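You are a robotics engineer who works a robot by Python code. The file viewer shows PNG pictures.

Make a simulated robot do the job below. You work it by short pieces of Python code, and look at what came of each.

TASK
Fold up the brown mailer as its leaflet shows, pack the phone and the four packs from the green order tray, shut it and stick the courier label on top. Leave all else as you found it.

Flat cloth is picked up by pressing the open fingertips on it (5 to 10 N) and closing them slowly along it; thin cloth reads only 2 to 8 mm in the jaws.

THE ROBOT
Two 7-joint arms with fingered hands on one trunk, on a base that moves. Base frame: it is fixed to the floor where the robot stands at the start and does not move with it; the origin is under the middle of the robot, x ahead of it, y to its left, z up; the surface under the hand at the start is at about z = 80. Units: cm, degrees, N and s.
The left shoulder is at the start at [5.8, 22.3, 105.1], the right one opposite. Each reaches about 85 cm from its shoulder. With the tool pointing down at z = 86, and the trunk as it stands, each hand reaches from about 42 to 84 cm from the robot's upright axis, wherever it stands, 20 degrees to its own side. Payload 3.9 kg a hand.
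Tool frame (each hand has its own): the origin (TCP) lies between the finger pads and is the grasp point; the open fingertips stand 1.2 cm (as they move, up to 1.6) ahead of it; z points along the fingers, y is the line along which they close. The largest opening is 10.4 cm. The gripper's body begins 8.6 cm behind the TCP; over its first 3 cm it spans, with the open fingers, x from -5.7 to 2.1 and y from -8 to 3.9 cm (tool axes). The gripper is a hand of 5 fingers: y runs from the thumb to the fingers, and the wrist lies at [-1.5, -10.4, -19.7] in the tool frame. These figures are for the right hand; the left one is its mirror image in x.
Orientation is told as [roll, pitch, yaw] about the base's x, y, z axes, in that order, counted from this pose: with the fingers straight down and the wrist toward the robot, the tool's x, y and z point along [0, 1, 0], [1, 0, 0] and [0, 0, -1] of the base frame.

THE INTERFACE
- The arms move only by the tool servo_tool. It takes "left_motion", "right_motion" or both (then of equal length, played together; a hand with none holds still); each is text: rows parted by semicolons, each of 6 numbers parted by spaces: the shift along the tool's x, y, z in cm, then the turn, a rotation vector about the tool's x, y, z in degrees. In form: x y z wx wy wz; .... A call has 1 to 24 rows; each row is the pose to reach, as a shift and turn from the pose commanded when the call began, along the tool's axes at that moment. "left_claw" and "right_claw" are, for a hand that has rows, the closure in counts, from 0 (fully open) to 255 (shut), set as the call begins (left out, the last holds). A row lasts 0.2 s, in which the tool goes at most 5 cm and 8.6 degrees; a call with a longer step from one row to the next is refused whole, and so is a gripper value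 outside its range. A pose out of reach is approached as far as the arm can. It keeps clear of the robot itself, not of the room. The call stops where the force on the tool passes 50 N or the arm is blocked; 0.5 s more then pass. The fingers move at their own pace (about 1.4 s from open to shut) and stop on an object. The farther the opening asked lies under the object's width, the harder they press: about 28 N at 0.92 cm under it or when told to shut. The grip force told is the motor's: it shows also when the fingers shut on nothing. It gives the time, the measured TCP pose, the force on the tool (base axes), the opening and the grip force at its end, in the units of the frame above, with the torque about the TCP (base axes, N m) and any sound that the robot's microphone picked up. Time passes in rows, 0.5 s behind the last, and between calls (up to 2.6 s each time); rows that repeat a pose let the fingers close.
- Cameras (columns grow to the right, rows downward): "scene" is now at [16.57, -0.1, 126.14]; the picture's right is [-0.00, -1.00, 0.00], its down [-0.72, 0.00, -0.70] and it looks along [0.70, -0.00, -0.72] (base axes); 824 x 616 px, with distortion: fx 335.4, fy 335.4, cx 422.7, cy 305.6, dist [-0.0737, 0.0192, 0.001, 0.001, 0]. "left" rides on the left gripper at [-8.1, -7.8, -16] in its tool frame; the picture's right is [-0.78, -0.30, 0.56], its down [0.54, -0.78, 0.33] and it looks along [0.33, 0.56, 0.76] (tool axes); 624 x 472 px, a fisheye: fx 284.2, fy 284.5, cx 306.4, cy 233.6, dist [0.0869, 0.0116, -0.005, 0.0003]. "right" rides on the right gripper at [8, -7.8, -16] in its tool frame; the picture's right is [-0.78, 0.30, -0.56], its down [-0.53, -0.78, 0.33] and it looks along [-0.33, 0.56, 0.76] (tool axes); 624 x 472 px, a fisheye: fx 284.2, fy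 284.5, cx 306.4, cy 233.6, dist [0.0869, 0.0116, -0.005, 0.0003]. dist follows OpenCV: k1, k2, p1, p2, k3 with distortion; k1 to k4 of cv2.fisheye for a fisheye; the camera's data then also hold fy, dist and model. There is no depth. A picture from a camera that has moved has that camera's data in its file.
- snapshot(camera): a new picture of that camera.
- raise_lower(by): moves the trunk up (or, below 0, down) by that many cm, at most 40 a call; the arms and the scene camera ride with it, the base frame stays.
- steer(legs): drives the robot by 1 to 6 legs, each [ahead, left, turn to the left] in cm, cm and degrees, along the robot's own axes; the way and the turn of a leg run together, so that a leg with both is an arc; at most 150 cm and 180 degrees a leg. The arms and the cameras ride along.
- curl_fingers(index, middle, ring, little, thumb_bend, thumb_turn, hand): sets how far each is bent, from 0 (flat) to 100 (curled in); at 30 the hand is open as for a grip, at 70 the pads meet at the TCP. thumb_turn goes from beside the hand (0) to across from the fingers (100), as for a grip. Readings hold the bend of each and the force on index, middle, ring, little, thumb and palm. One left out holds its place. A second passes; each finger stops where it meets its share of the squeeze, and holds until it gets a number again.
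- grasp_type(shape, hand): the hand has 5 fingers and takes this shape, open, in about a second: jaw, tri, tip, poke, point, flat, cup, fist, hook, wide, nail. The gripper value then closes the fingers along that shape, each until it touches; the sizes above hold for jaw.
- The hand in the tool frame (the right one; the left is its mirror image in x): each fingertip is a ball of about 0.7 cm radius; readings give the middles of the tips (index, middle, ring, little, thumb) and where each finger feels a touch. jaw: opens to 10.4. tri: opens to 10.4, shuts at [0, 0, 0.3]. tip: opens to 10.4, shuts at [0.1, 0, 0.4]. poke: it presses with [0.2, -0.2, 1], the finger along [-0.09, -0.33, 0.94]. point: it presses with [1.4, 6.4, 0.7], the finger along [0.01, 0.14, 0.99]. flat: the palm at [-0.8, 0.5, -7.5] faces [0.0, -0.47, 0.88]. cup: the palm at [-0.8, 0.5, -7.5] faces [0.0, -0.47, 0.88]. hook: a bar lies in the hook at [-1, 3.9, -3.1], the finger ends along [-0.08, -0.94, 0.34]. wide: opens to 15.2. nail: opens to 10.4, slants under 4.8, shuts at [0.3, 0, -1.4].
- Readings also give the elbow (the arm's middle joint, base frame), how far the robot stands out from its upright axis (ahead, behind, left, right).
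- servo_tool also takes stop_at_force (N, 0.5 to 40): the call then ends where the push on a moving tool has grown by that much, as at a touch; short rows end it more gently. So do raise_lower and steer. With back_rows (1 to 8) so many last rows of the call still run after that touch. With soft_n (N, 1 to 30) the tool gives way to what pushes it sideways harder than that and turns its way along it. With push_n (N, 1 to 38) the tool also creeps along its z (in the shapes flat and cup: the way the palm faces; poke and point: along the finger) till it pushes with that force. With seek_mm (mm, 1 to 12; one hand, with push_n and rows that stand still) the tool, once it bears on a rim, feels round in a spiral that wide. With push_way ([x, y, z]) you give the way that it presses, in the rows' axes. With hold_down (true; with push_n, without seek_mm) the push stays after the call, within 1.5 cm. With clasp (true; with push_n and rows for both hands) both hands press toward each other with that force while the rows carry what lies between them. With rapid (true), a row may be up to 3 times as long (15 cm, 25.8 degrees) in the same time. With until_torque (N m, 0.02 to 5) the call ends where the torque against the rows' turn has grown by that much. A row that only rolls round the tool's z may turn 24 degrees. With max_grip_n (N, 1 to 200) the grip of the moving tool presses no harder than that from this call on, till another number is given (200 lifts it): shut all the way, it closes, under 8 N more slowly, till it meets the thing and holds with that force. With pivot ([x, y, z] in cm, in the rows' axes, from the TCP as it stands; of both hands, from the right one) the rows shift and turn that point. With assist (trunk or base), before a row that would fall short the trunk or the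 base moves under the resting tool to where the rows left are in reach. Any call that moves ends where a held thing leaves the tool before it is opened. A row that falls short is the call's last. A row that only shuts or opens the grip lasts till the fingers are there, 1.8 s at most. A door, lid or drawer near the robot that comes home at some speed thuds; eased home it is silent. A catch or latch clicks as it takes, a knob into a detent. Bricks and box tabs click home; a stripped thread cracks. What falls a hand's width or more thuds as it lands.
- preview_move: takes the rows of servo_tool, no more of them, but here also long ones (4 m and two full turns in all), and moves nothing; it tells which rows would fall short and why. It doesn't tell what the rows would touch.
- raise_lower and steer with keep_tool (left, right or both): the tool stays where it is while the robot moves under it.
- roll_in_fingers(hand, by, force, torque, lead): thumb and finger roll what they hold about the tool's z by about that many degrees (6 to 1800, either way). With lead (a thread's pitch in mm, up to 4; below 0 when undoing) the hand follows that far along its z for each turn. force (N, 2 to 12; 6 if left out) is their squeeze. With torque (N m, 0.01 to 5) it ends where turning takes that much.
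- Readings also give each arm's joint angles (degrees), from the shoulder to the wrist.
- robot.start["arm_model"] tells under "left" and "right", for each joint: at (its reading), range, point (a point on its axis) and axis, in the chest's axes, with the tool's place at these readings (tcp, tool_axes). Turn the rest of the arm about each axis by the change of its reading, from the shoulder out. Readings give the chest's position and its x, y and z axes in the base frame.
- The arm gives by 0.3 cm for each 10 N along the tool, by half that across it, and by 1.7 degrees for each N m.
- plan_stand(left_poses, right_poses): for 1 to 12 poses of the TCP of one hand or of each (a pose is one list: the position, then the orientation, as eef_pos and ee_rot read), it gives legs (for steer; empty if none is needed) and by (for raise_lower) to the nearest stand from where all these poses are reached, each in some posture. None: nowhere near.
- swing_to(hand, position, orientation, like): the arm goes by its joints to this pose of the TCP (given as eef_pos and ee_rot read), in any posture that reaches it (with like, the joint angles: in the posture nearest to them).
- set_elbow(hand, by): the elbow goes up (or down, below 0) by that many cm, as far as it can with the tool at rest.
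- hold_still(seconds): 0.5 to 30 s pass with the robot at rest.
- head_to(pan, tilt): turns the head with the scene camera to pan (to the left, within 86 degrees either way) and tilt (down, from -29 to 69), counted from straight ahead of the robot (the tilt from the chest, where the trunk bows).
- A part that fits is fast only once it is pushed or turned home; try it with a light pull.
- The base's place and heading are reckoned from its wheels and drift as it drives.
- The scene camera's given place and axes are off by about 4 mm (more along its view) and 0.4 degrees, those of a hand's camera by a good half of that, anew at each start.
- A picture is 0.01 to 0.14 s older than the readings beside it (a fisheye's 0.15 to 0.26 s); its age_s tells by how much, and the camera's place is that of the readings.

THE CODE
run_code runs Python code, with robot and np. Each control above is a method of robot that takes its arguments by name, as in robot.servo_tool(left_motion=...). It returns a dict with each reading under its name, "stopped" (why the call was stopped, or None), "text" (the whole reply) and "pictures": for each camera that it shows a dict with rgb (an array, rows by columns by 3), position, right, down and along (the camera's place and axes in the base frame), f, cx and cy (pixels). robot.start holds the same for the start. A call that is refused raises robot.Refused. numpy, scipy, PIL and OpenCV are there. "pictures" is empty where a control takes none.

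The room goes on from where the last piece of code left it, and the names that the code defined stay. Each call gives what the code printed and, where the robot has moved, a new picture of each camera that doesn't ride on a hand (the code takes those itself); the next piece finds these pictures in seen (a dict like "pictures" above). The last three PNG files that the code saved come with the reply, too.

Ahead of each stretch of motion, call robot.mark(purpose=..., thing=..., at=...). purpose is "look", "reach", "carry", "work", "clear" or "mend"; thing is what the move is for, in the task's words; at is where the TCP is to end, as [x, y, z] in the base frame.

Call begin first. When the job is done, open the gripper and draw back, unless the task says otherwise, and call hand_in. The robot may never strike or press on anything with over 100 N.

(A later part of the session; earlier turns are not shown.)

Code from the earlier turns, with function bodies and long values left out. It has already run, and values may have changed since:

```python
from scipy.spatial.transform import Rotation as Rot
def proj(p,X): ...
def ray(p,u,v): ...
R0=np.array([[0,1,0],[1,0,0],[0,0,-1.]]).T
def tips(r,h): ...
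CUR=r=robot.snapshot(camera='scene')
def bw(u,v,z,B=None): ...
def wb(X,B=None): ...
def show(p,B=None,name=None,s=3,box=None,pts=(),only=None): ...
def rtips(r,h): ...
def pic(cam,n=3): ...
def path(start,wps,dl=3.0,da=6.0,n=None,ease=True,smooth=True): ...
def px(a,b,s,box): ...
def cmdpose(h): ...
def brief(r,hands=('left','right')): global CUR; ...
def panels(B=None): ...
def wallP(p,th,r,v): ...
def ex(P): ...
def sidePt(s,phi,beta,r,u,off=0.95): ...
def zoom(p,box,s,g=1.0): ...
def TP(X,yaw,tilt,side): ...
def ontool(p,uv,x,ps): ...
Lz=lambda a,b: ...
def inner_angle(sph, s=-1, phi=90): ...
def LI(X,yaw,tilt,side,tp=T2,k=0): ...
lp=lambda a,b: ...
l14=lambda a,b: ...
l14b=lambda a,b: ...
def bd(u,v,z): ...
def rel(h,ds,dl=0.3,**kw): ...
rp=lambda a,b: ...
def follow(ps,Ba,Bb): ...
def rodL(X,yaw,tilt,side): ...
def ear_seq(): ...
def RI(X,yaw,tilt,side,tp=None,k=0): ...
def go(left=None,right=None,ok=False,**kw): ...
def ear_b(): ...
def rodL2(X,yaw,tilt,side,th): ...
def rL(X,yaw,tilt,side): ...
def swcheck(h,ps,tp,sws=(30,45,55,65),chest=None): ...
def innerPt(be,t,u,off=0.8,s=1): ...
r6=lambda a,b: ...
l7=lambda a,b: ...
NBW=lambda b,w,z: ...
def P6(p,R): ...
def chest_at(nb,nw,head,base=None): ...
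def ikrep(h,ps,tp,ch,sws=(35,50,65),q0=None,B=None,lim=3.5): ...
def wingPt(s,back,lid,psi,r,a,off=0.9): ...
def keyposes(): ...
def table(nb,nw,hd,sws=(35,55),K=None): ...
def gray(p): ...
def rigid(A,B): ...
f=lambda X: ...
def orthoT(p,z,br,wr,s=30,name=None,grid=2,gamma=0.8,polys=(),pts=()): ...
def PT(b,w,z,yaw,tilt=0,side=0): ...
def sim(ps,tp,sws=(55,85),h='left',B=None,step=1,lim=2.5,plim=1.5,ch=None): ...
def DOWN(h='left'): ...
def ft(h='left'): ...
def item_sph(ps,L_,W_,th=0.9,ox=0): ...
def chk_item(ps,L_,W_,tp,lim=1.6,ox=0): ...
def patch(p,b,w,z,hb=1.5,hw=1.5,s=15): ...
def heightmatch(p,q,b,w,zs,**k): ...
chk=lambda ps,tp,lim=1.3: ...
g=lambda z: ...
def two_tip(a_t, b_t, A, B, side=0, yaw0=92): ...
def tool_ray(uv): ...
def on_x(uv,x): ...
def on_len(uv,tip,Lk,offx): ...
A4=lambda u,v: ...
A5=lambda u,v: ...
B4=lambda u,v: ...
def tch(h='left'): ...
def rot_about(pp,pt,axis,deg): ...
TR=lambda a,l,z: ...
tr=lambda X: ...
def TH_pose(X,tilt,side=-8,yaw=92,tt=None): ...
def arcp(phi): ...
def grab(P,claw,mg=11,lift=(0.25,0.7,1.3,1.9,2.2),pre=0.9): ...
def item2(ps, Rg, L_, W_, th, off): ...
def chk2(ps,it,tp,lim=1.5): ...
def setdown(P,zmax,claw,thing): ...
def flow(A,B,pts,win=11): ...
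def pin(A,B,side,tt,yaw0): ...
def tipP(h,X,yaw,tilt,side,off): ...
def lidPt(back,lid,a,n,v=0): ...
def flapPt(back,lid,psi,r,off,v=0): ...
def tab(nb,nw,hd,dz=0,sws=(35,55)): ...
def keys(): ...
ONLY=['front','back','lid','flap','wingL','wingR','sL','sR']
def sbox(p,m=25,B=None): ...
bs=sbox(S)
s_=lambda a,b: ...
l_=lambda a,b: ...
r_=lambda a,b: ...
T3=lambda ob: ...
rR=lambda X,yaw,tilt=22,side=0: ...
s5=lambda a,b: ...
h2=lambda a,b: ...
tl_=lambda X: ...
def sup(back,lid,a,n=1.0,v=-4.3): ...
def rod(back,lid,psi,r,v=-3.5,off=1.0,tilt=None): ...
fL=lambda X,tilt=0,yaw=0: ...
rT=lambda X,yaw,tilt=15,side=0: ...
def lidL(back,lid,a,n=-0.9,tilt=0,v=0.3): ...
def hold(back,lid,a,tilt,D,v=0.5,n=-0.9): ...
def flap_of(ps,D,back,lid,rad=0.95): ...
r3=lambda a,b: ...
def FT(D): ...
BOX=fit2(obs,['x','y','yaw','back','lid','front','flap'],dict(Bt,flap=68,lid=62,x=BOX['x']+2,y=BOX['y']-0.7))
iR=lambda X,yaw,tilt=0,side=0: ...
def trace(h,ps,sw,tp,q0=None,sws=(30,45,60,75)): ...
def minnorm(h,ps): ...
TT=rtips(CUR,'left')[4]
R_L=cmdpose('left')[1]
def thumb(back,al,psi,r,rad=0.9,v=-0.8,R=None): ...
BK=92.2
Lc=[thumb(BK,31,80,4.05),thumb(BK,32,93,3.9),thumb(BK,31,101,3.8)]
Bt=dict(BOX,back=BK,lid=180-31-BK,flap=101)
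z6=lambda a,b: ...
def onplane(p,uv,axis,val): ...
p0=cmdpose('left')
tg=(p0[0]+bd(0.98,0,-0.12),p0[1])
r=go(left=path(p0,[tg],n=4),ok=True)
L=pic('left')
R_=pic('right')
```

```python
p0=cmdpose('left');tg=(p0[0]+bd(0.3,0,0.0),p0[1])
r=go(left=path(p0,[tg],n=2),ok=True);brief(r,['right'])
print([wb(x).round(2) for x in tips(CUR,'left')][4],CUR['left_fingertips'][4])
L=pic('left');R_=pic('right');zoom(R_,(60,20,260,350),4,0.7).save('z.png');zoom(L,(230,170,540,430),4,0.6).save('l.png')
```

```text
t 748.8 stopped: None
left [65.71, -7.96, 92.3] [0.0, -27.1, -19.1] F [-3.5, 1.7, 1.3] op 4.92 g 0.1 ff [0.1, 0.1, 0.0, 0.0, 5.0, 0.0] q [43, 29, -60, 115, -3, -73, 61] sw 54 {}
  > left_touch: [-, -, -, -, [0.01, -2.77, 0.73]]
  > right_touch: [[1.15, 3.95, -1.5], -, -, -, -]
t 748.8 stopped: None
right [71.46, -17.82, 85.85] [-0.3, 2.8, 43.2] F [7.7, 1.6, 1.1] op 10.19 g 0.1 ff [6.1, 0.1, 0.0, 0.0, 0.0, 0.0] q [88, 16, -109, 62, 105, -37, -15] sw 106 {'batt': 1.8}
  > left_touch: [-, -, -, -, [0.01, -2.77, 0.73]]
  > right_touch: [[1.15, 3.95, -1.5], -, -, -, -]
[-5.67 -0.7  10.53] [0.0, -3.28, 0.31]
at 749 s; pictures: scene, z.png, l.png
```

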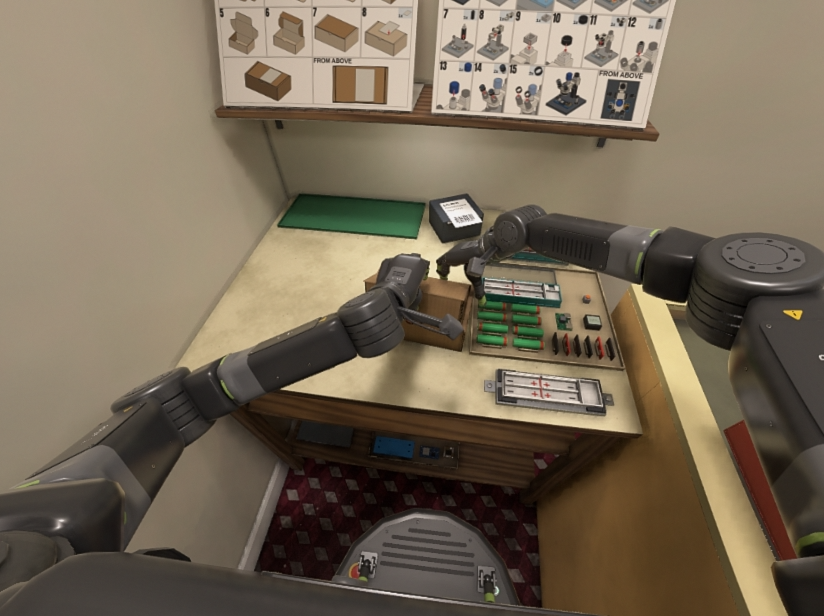

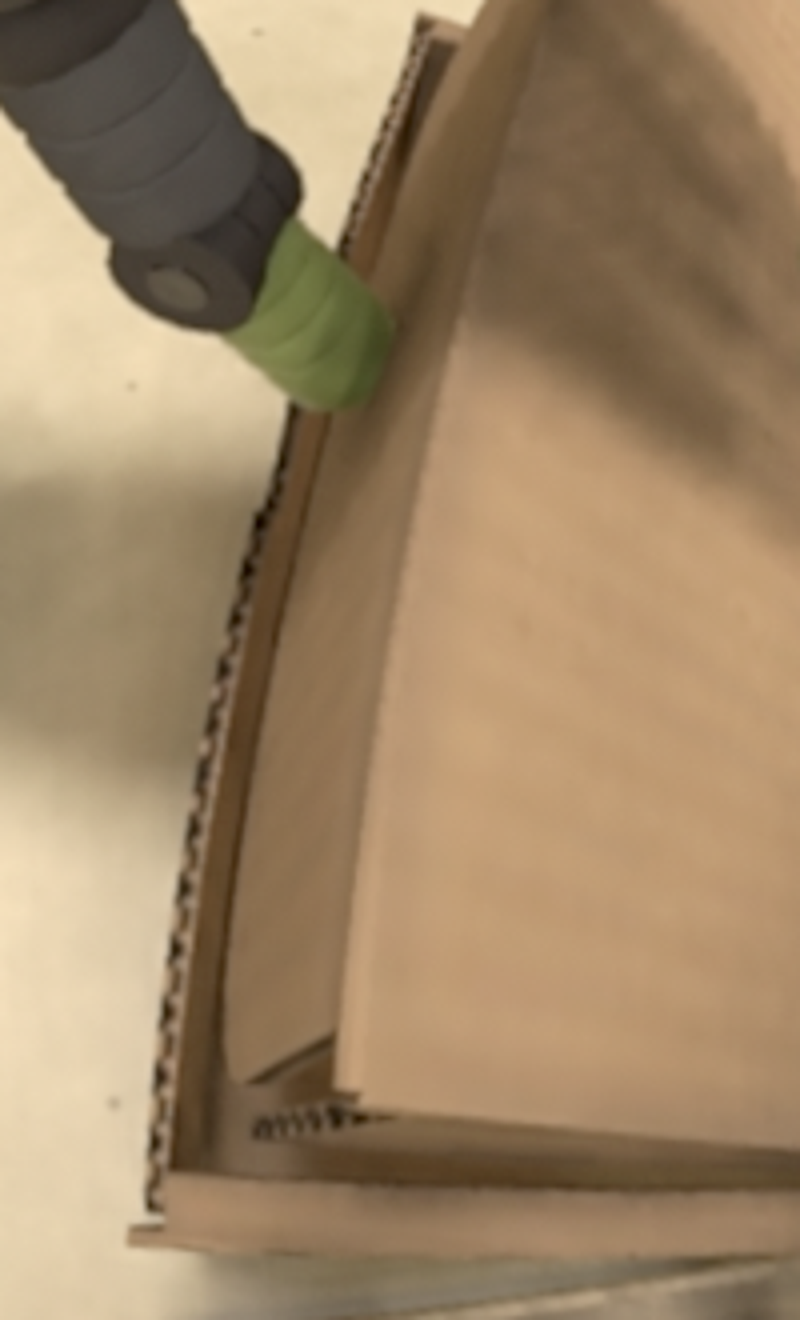

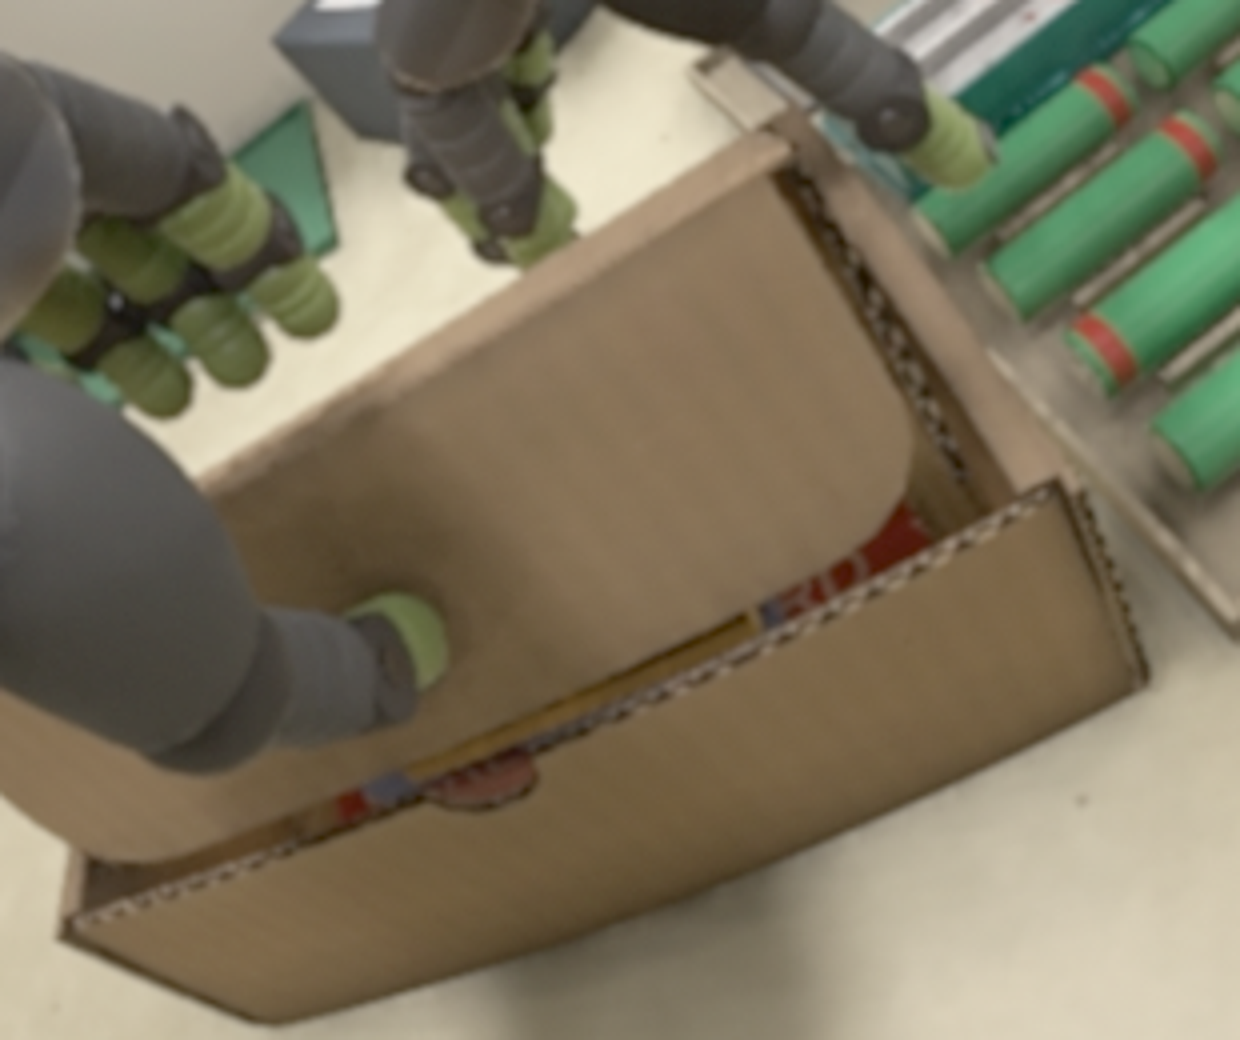

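```python
TT=rtips(CUR,'left')[4];p0=cmdpose('left');T0=wb(p0[0]+p0[1]@(TT*[-1,1,1]));print(T0)
yw=Rot.from_matrix(p0[1]@R0.T).as_euler('xyz',degrees=True)[2]-BOX['yaw']
tT=lambda X,tilt:tipP('left',X,yw,tilt,0,TT)
Lc=[tT(T0+[-0.22,0,-0.8],24),tT(T0+[-0.5,0,-1.6],18.5)]
FMc=rtips(CUR,'left')[1]
for p_ in Lc: print(wb(p_[0]+p_[1]@(FMc*[-1,1,1])).round(2))
robot.mark(purpose='work',thing='brown mailer (shut the lid)',at=Lc[-1][0].round(1).tolist())
r=go(left=path(p0,Lc,n=5),ok=True);brief(r,['right'])
print([wb(x).round(2) for x in tips(CUR,'left')])
L=pic('left');R_=pic('right');zoom(R_,(60,20,360,350),3,0.7).save('z.png');zoom(L,(230,170,540,430),4,0.6).save('l.png')
```

```text
[-5.55234782 -0.7166015  10.45054546]
[ 0.13  0.23 12.16]
[ 0.07  0.23 10.79]
t 750.3 stopped: None
left [65.52, -7.93, 90.52] [-0.1, -18.3, -19.2] F [-2.1, 1.8, 2.7] op 4.94 g 0.1 ff [0.1, 1.1, 0.0, 0.0, 3.7, 0.0] q [45, 28, -59, 112, 6, -76, 57] sw 54 {}
  > left_touch: [-, [1.51, 3.0, 1.17], -, -, [-0.04, -2.67, 0.55]]
  > right_touch: [[1.51, 5.12, -1.79], -, -, -, -]
t 750.3 stopped: None
right [71.07, -17.78, 85.77] [-0.2, 3.0, 43.8] F [0.2, -1.3, 0.3] op 9.95 g 0.1 ff [0.6, 0.0, 0.1, 0.1, 0.0, 0.0] q [87, 16, -109, 62, 105, -37, -16] sw 106 {'batt': 1.7}
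  > left_touch: [-, [1.51, 3.0, 1.17], -, -, [-0.04, -2.67, 0.55]]
  > right_touch: [[1.51, 5.12, -1.79], -, -, -, -]
[array([ 0.04, -1.46, 11.12]), array([ 0.15,  0.29, 11.22]), array([-0.  ,  1.9 , 11.44]), array([-0.15,  3.45, 12.75]), array([-6.01, -0.74,  9.22])]
at 750 s; pictures: scene, z.png, l.png
```

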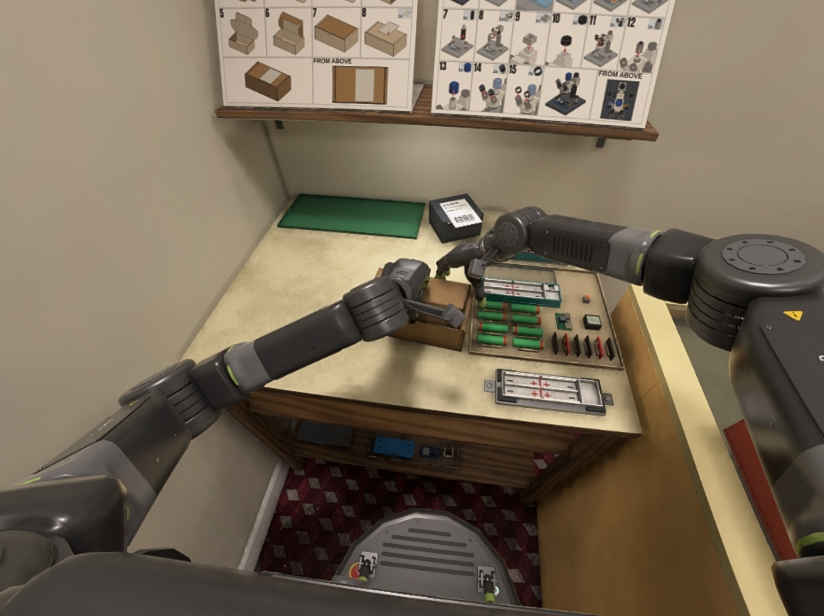

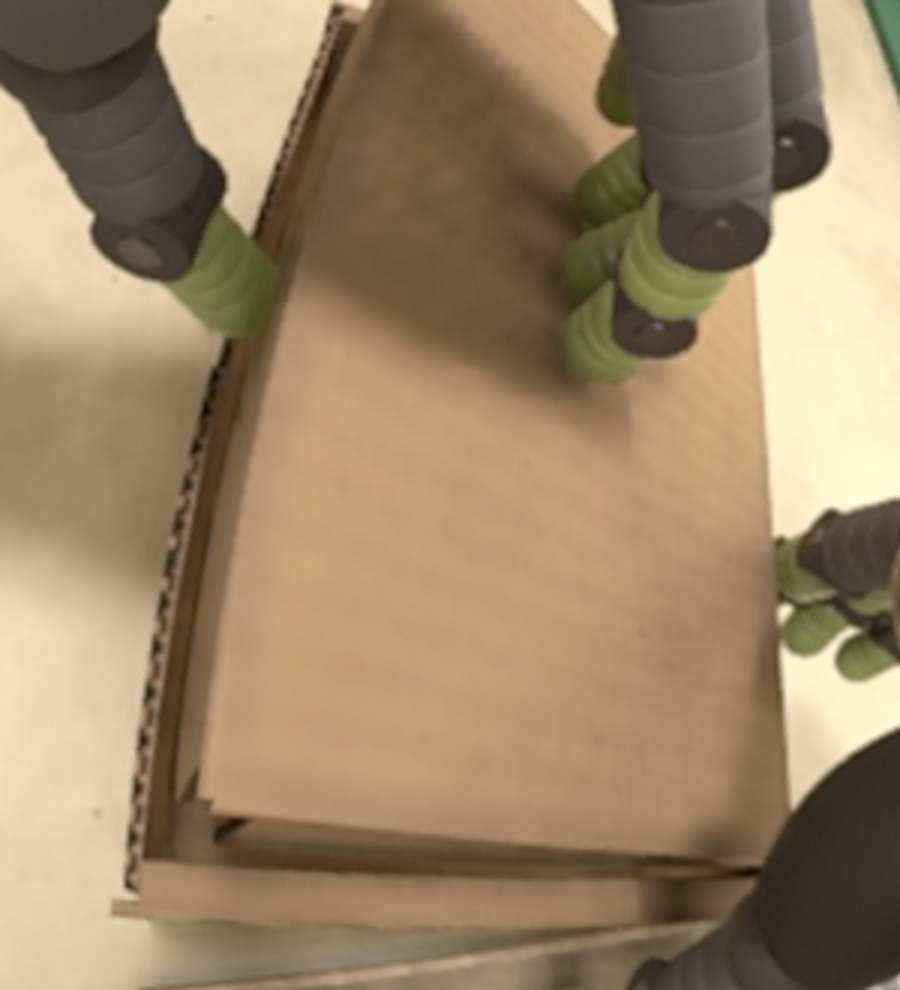

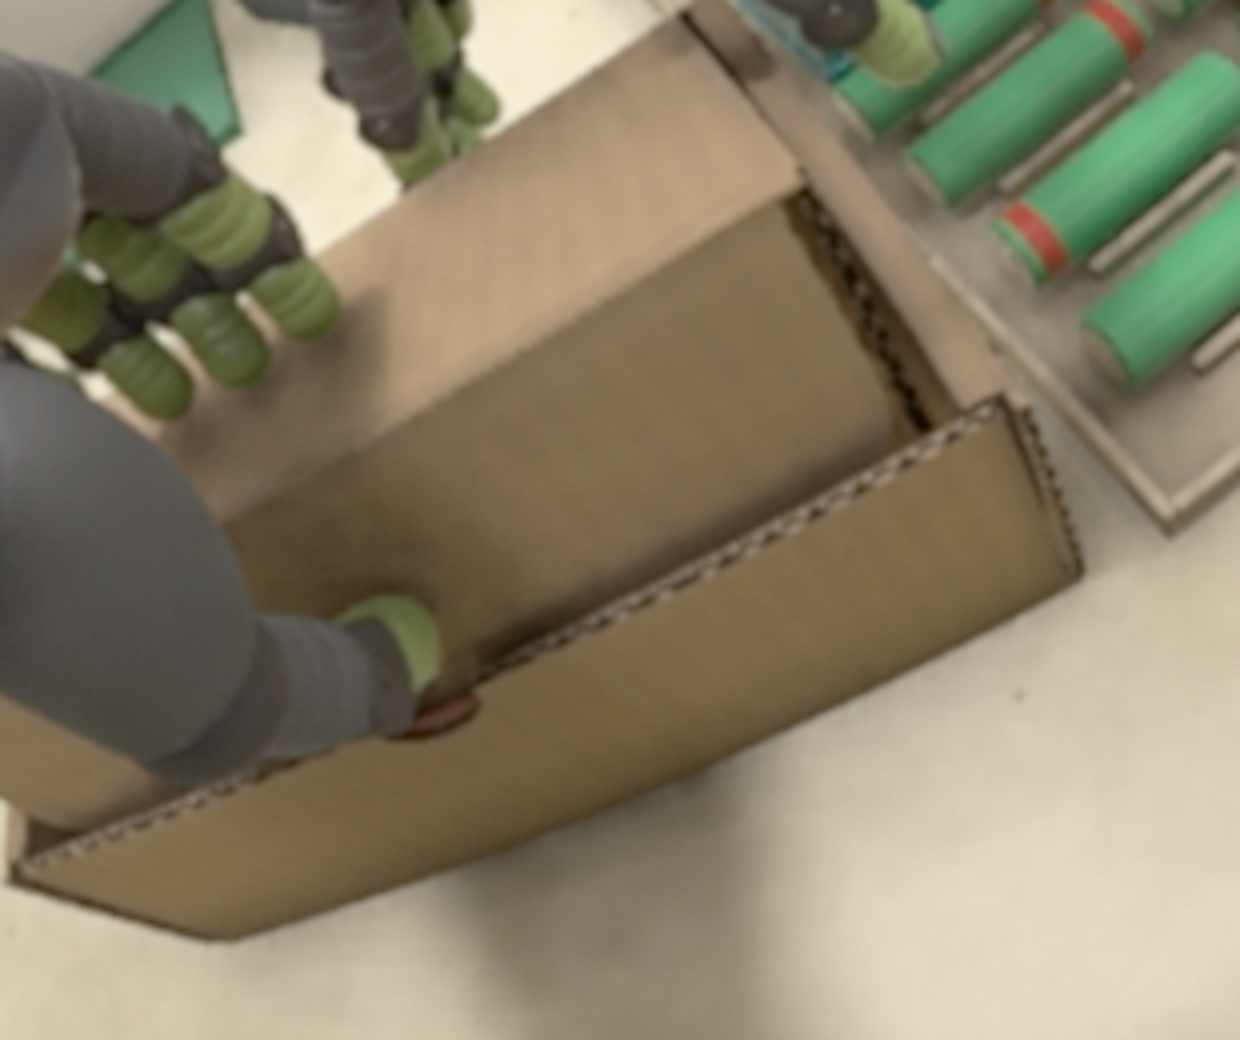

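```python
Fo=np.array([-1.05,3.75,0.42]);fP=lambda al,tilt,a=7.1:tipP('left',lidPt(BK,180-al-BK,a,-1.05,0.3),yw,tilt,0,Fo)
Lc=[fP(21,13),fP(16,8),fP(8,3),fP(0,0)]
for p_ in Lc: print(wb(p_[0]+p_[1]@(Fo*[-1,1,1])).round(2),wb(p_[0]+p_[1]@np.array([0,-3.9,0.3])).round(2))
pl=path(cmdpose('left'),Lc,n=9);p0=cmdpose('right');pr=[p0]*3+path(p0,[(p0[0]+bd(1.3,0,0.5),p0[1])],n=6)
robot.mark(purpose='work',thing='brown mailer (shut the lid)',at=Lc[-1][0].round(1).tolist())
r=go(left=pl,right=pr,left_claw=105,stop_at_force=12,ok=True)
print([wb(x).round(2) for x in tips(CUR,'left')])
S=pic('scene');L=pic('left');R_=pic('right');zoom(R_,(40,0,380,380),3,0.7).save('z.png');zoom(L,(230,130,540,430),4,0.6).save('l.png')
```

```text
[-0.1   0.3  10.97] [-7.6  -0.62  9.37]
[-0.39  0.3  10.41] [-8.   -0.62  9.47]
[-0.74  0.3   9.47] [-8.4  -0.62  9.19]
[-0.95  0.3   8.49] [-8.62 -0.61  8.61]
t 752.5 stopped: None
left [64.09, -7.43, 88.91] [0.0, -0.1, -19.3] F [1.0, -0.5, 3.9] op 5.99 g 0.1 ff [0.0, 3.7, 0.0, 0.1, 0.0, 0.1] q [50, 24, -57, 105, 26, -87, 51] sw 53 {}
right [72.37, -18.32, 86.09] [-0.2, 3.0, 43.8] F [-0.4, 0.3, 0.0] op 9.77 g 0.0 ff [0.0, 0.0, 0.0, 0.0, 0.0, 0.1] q [87, 15, -107, 58, 107, -39, -19] sw 104 {'batt': 2.0}
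  > left_touch: [-, [0.88, 3.62, 1.16], -, -, -]
[array([-0.76, -1.35,  8.45]), array([-0.86,  0.17,  8.55]), array([-0.66,  1.99,  8.85]), array([-0.49,  3.4 , 10.2 ]), array([-8.5 , -0.73,  8.61])]
at 753 s; pictures: scene, z.png, l.png
```

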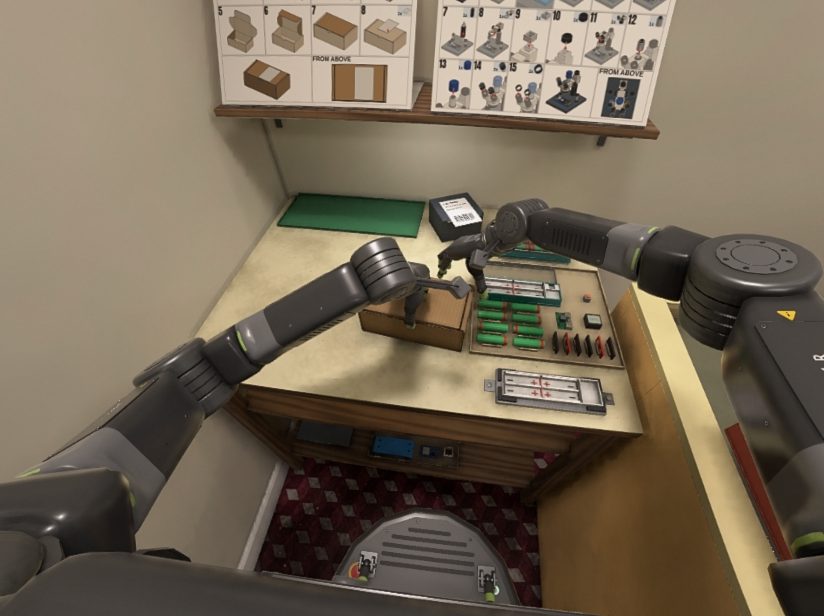

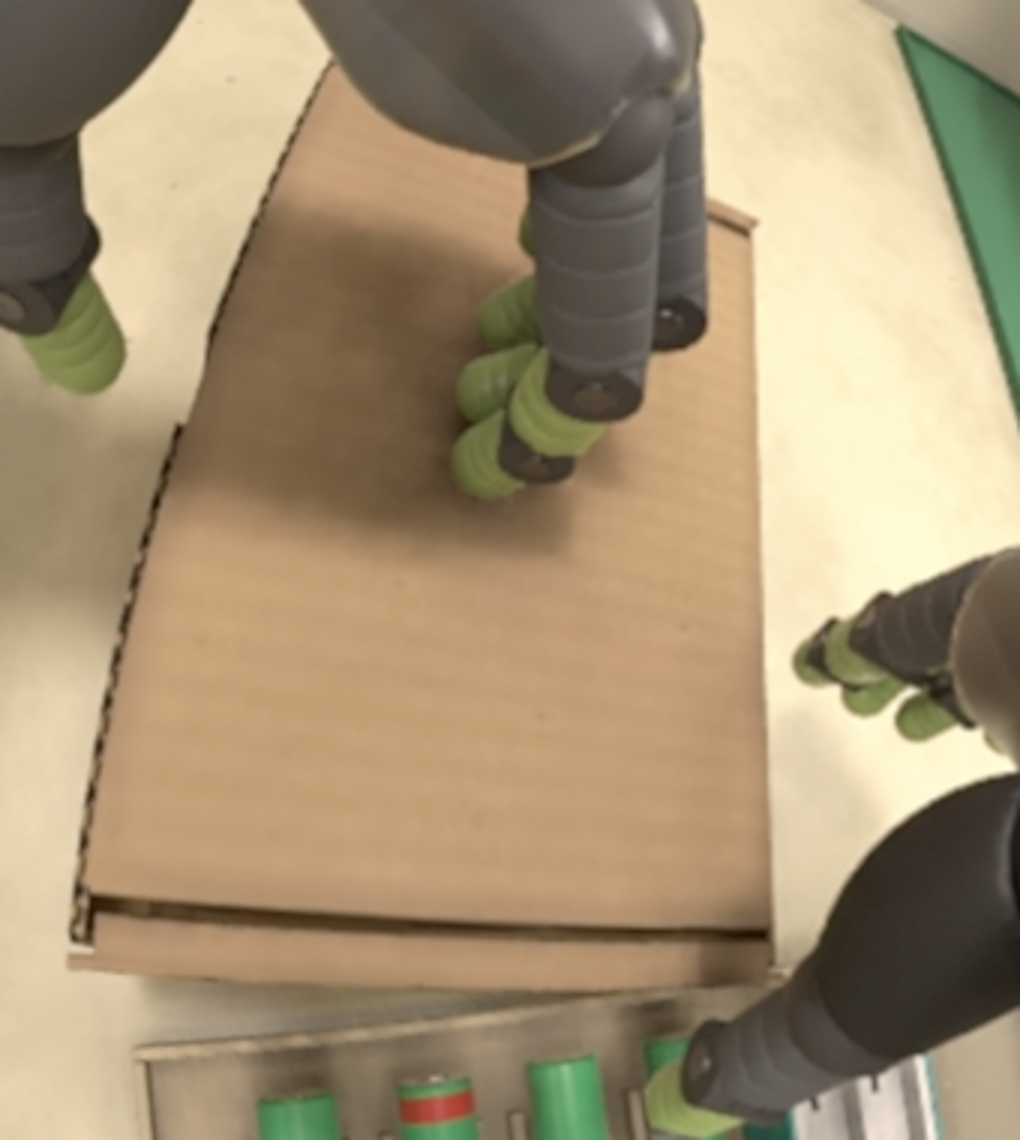

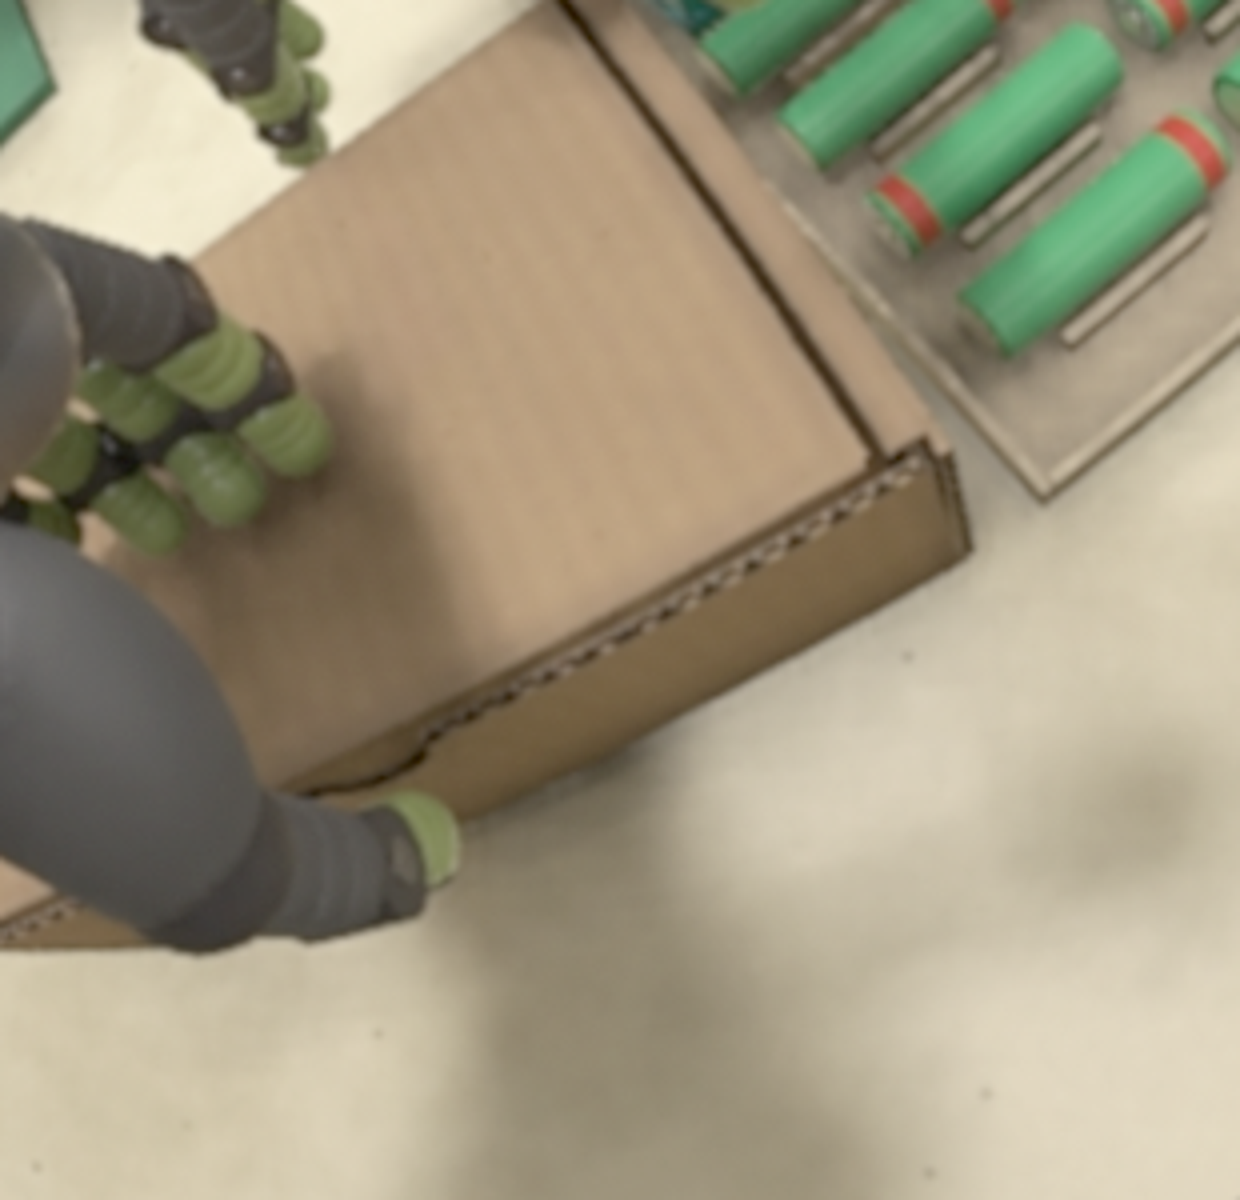

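```python
p0=cmdpose('left');tg=(p0[0]+bd(-0.05,0,-0.6),p0[1])
r=go(left=path(p0,[tg],n=3)+[tg],stop_at_force=9,ok=True)
print([wb(x).round(2) for x in tips(CUR,'left')])
L=pic('left');R_=pic('right');zoom(R_,(40,0,380,380),3,0.7).save('z.png');zoom(L,(230,130,540,430),4,0.6).save('l.png')
```

```text
t 753.8 stopped: None
left [63.99, -7.35, 88.33] [0.0, -0.1, -19.3] F [-1.2, -1.1, 4.9] op 5.97 g 0.0 ff [0.1, 4.5, 0.0, 0.0, 0.1, 0.1] q [50, 25, -57, 105, 25, -86, 51] sw 53 {}
  > left_touch: [-, [0.89, 3.57, 1.21], -, -, -]
[array([-0.88, -1.31,  7.87]), array([-1.09,  0.35,  7.88]), array([-0.78,  2.03,  8.27]), array([-0.61,  3.45,  9.62]), array([-8.62, -0.69,  8.03])]
at 754 s; pictures: scene, z.png, l.png
```

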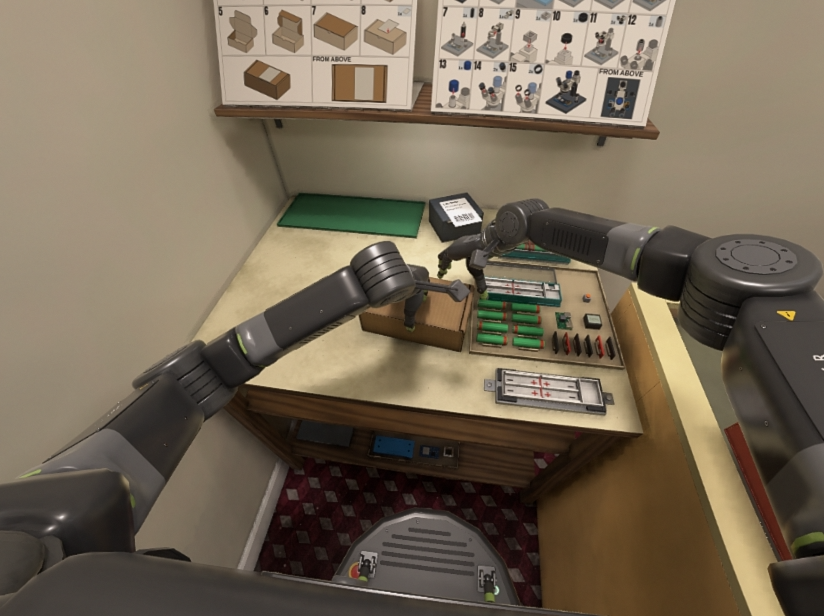

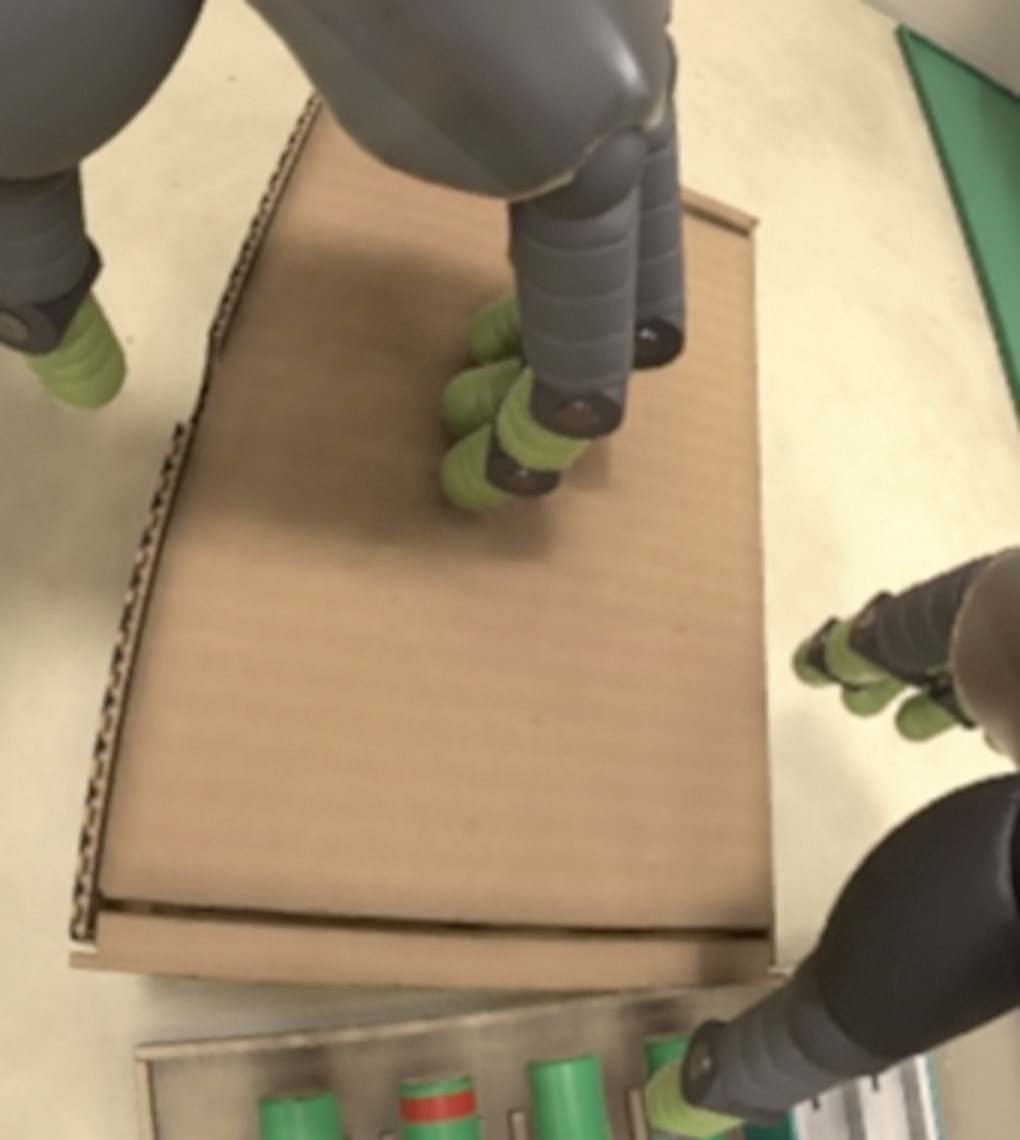

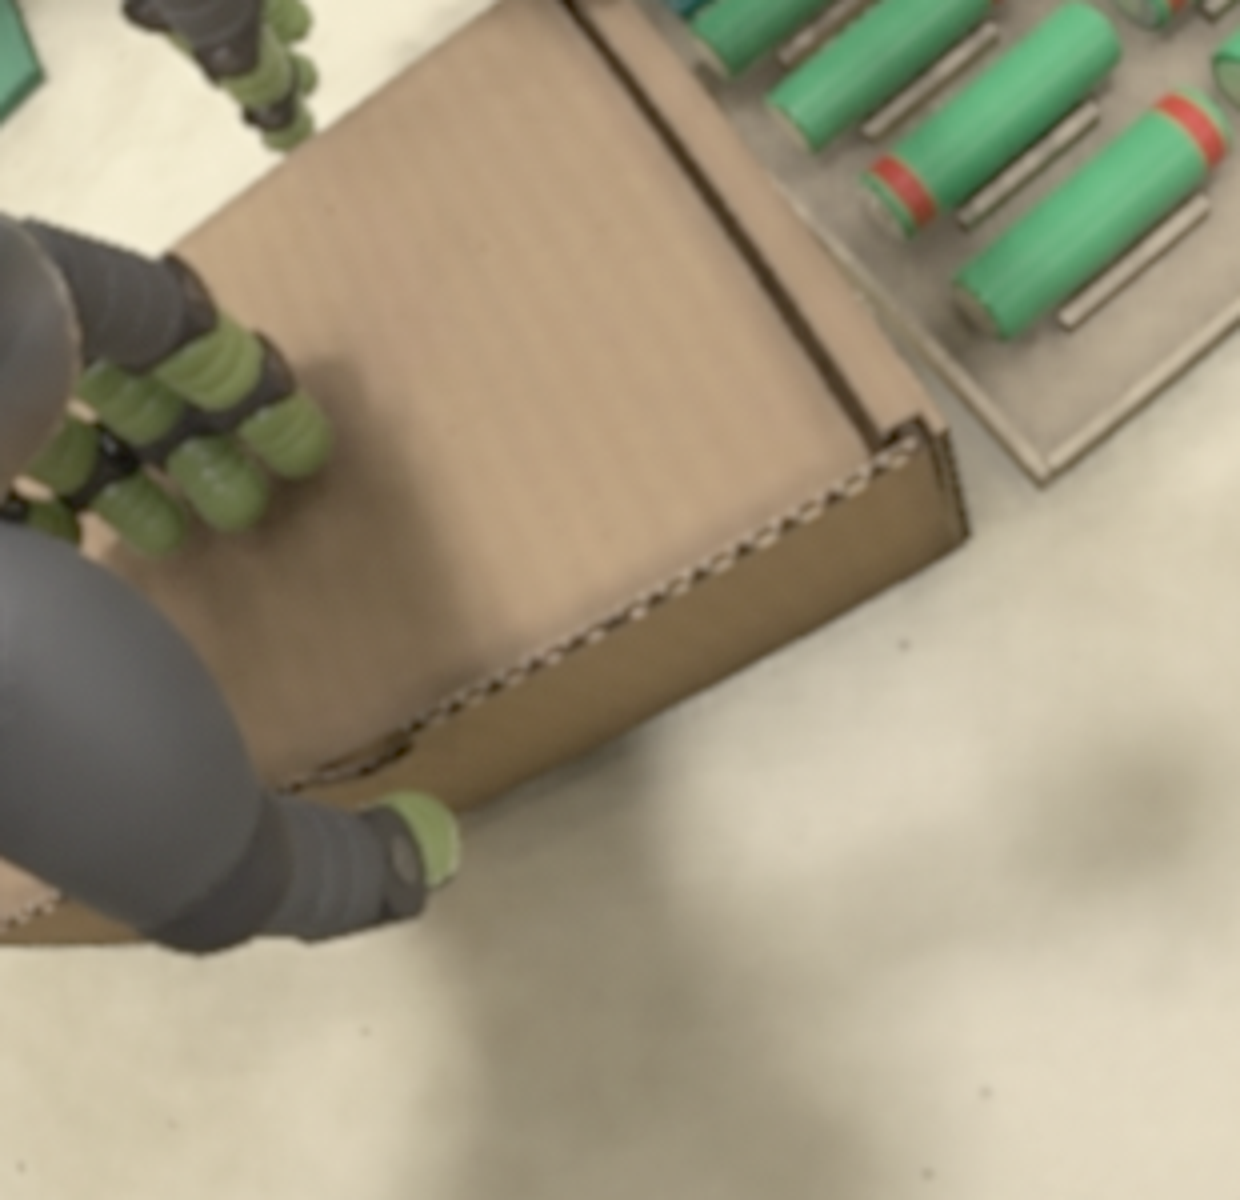

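```python
p0=cmdpose('left');tg=(p0[0]+bd(-0.3,1.5,4.0),p0[1])
robot.mark(purpose='clear',thing='brown mailer (lid)',at=tg[0].round(1).tolist())
r=go(left=path(p0,[(p0[0]+bd(0,0,1.0),p0[1]),tg],n=6))
L=pic('left');R_=pic('right');S=pic('scene');zoom(R_,(40,0,380,380),3,0.7).save('z.png');zoom(L,(230,130,540,430),4,0.6).save('l.png');zoom(S,bs,5,0.8).save('s.png')
```

```text
t 755.5 stopped: None
left [64.3, -5.92, 92.14] [0.0, 0.0, -19.3] F [0.5, -0.1, 0.3] op 6.06 g 0.1 ff [0.0, 0.1, 0.0, 0.0, 0.0, 0.0] q [53, 26, -54, 108, 29, -91, 50] sw 53 {}
at 756 s; pictures: scene, z.png, l.png, s.png
```

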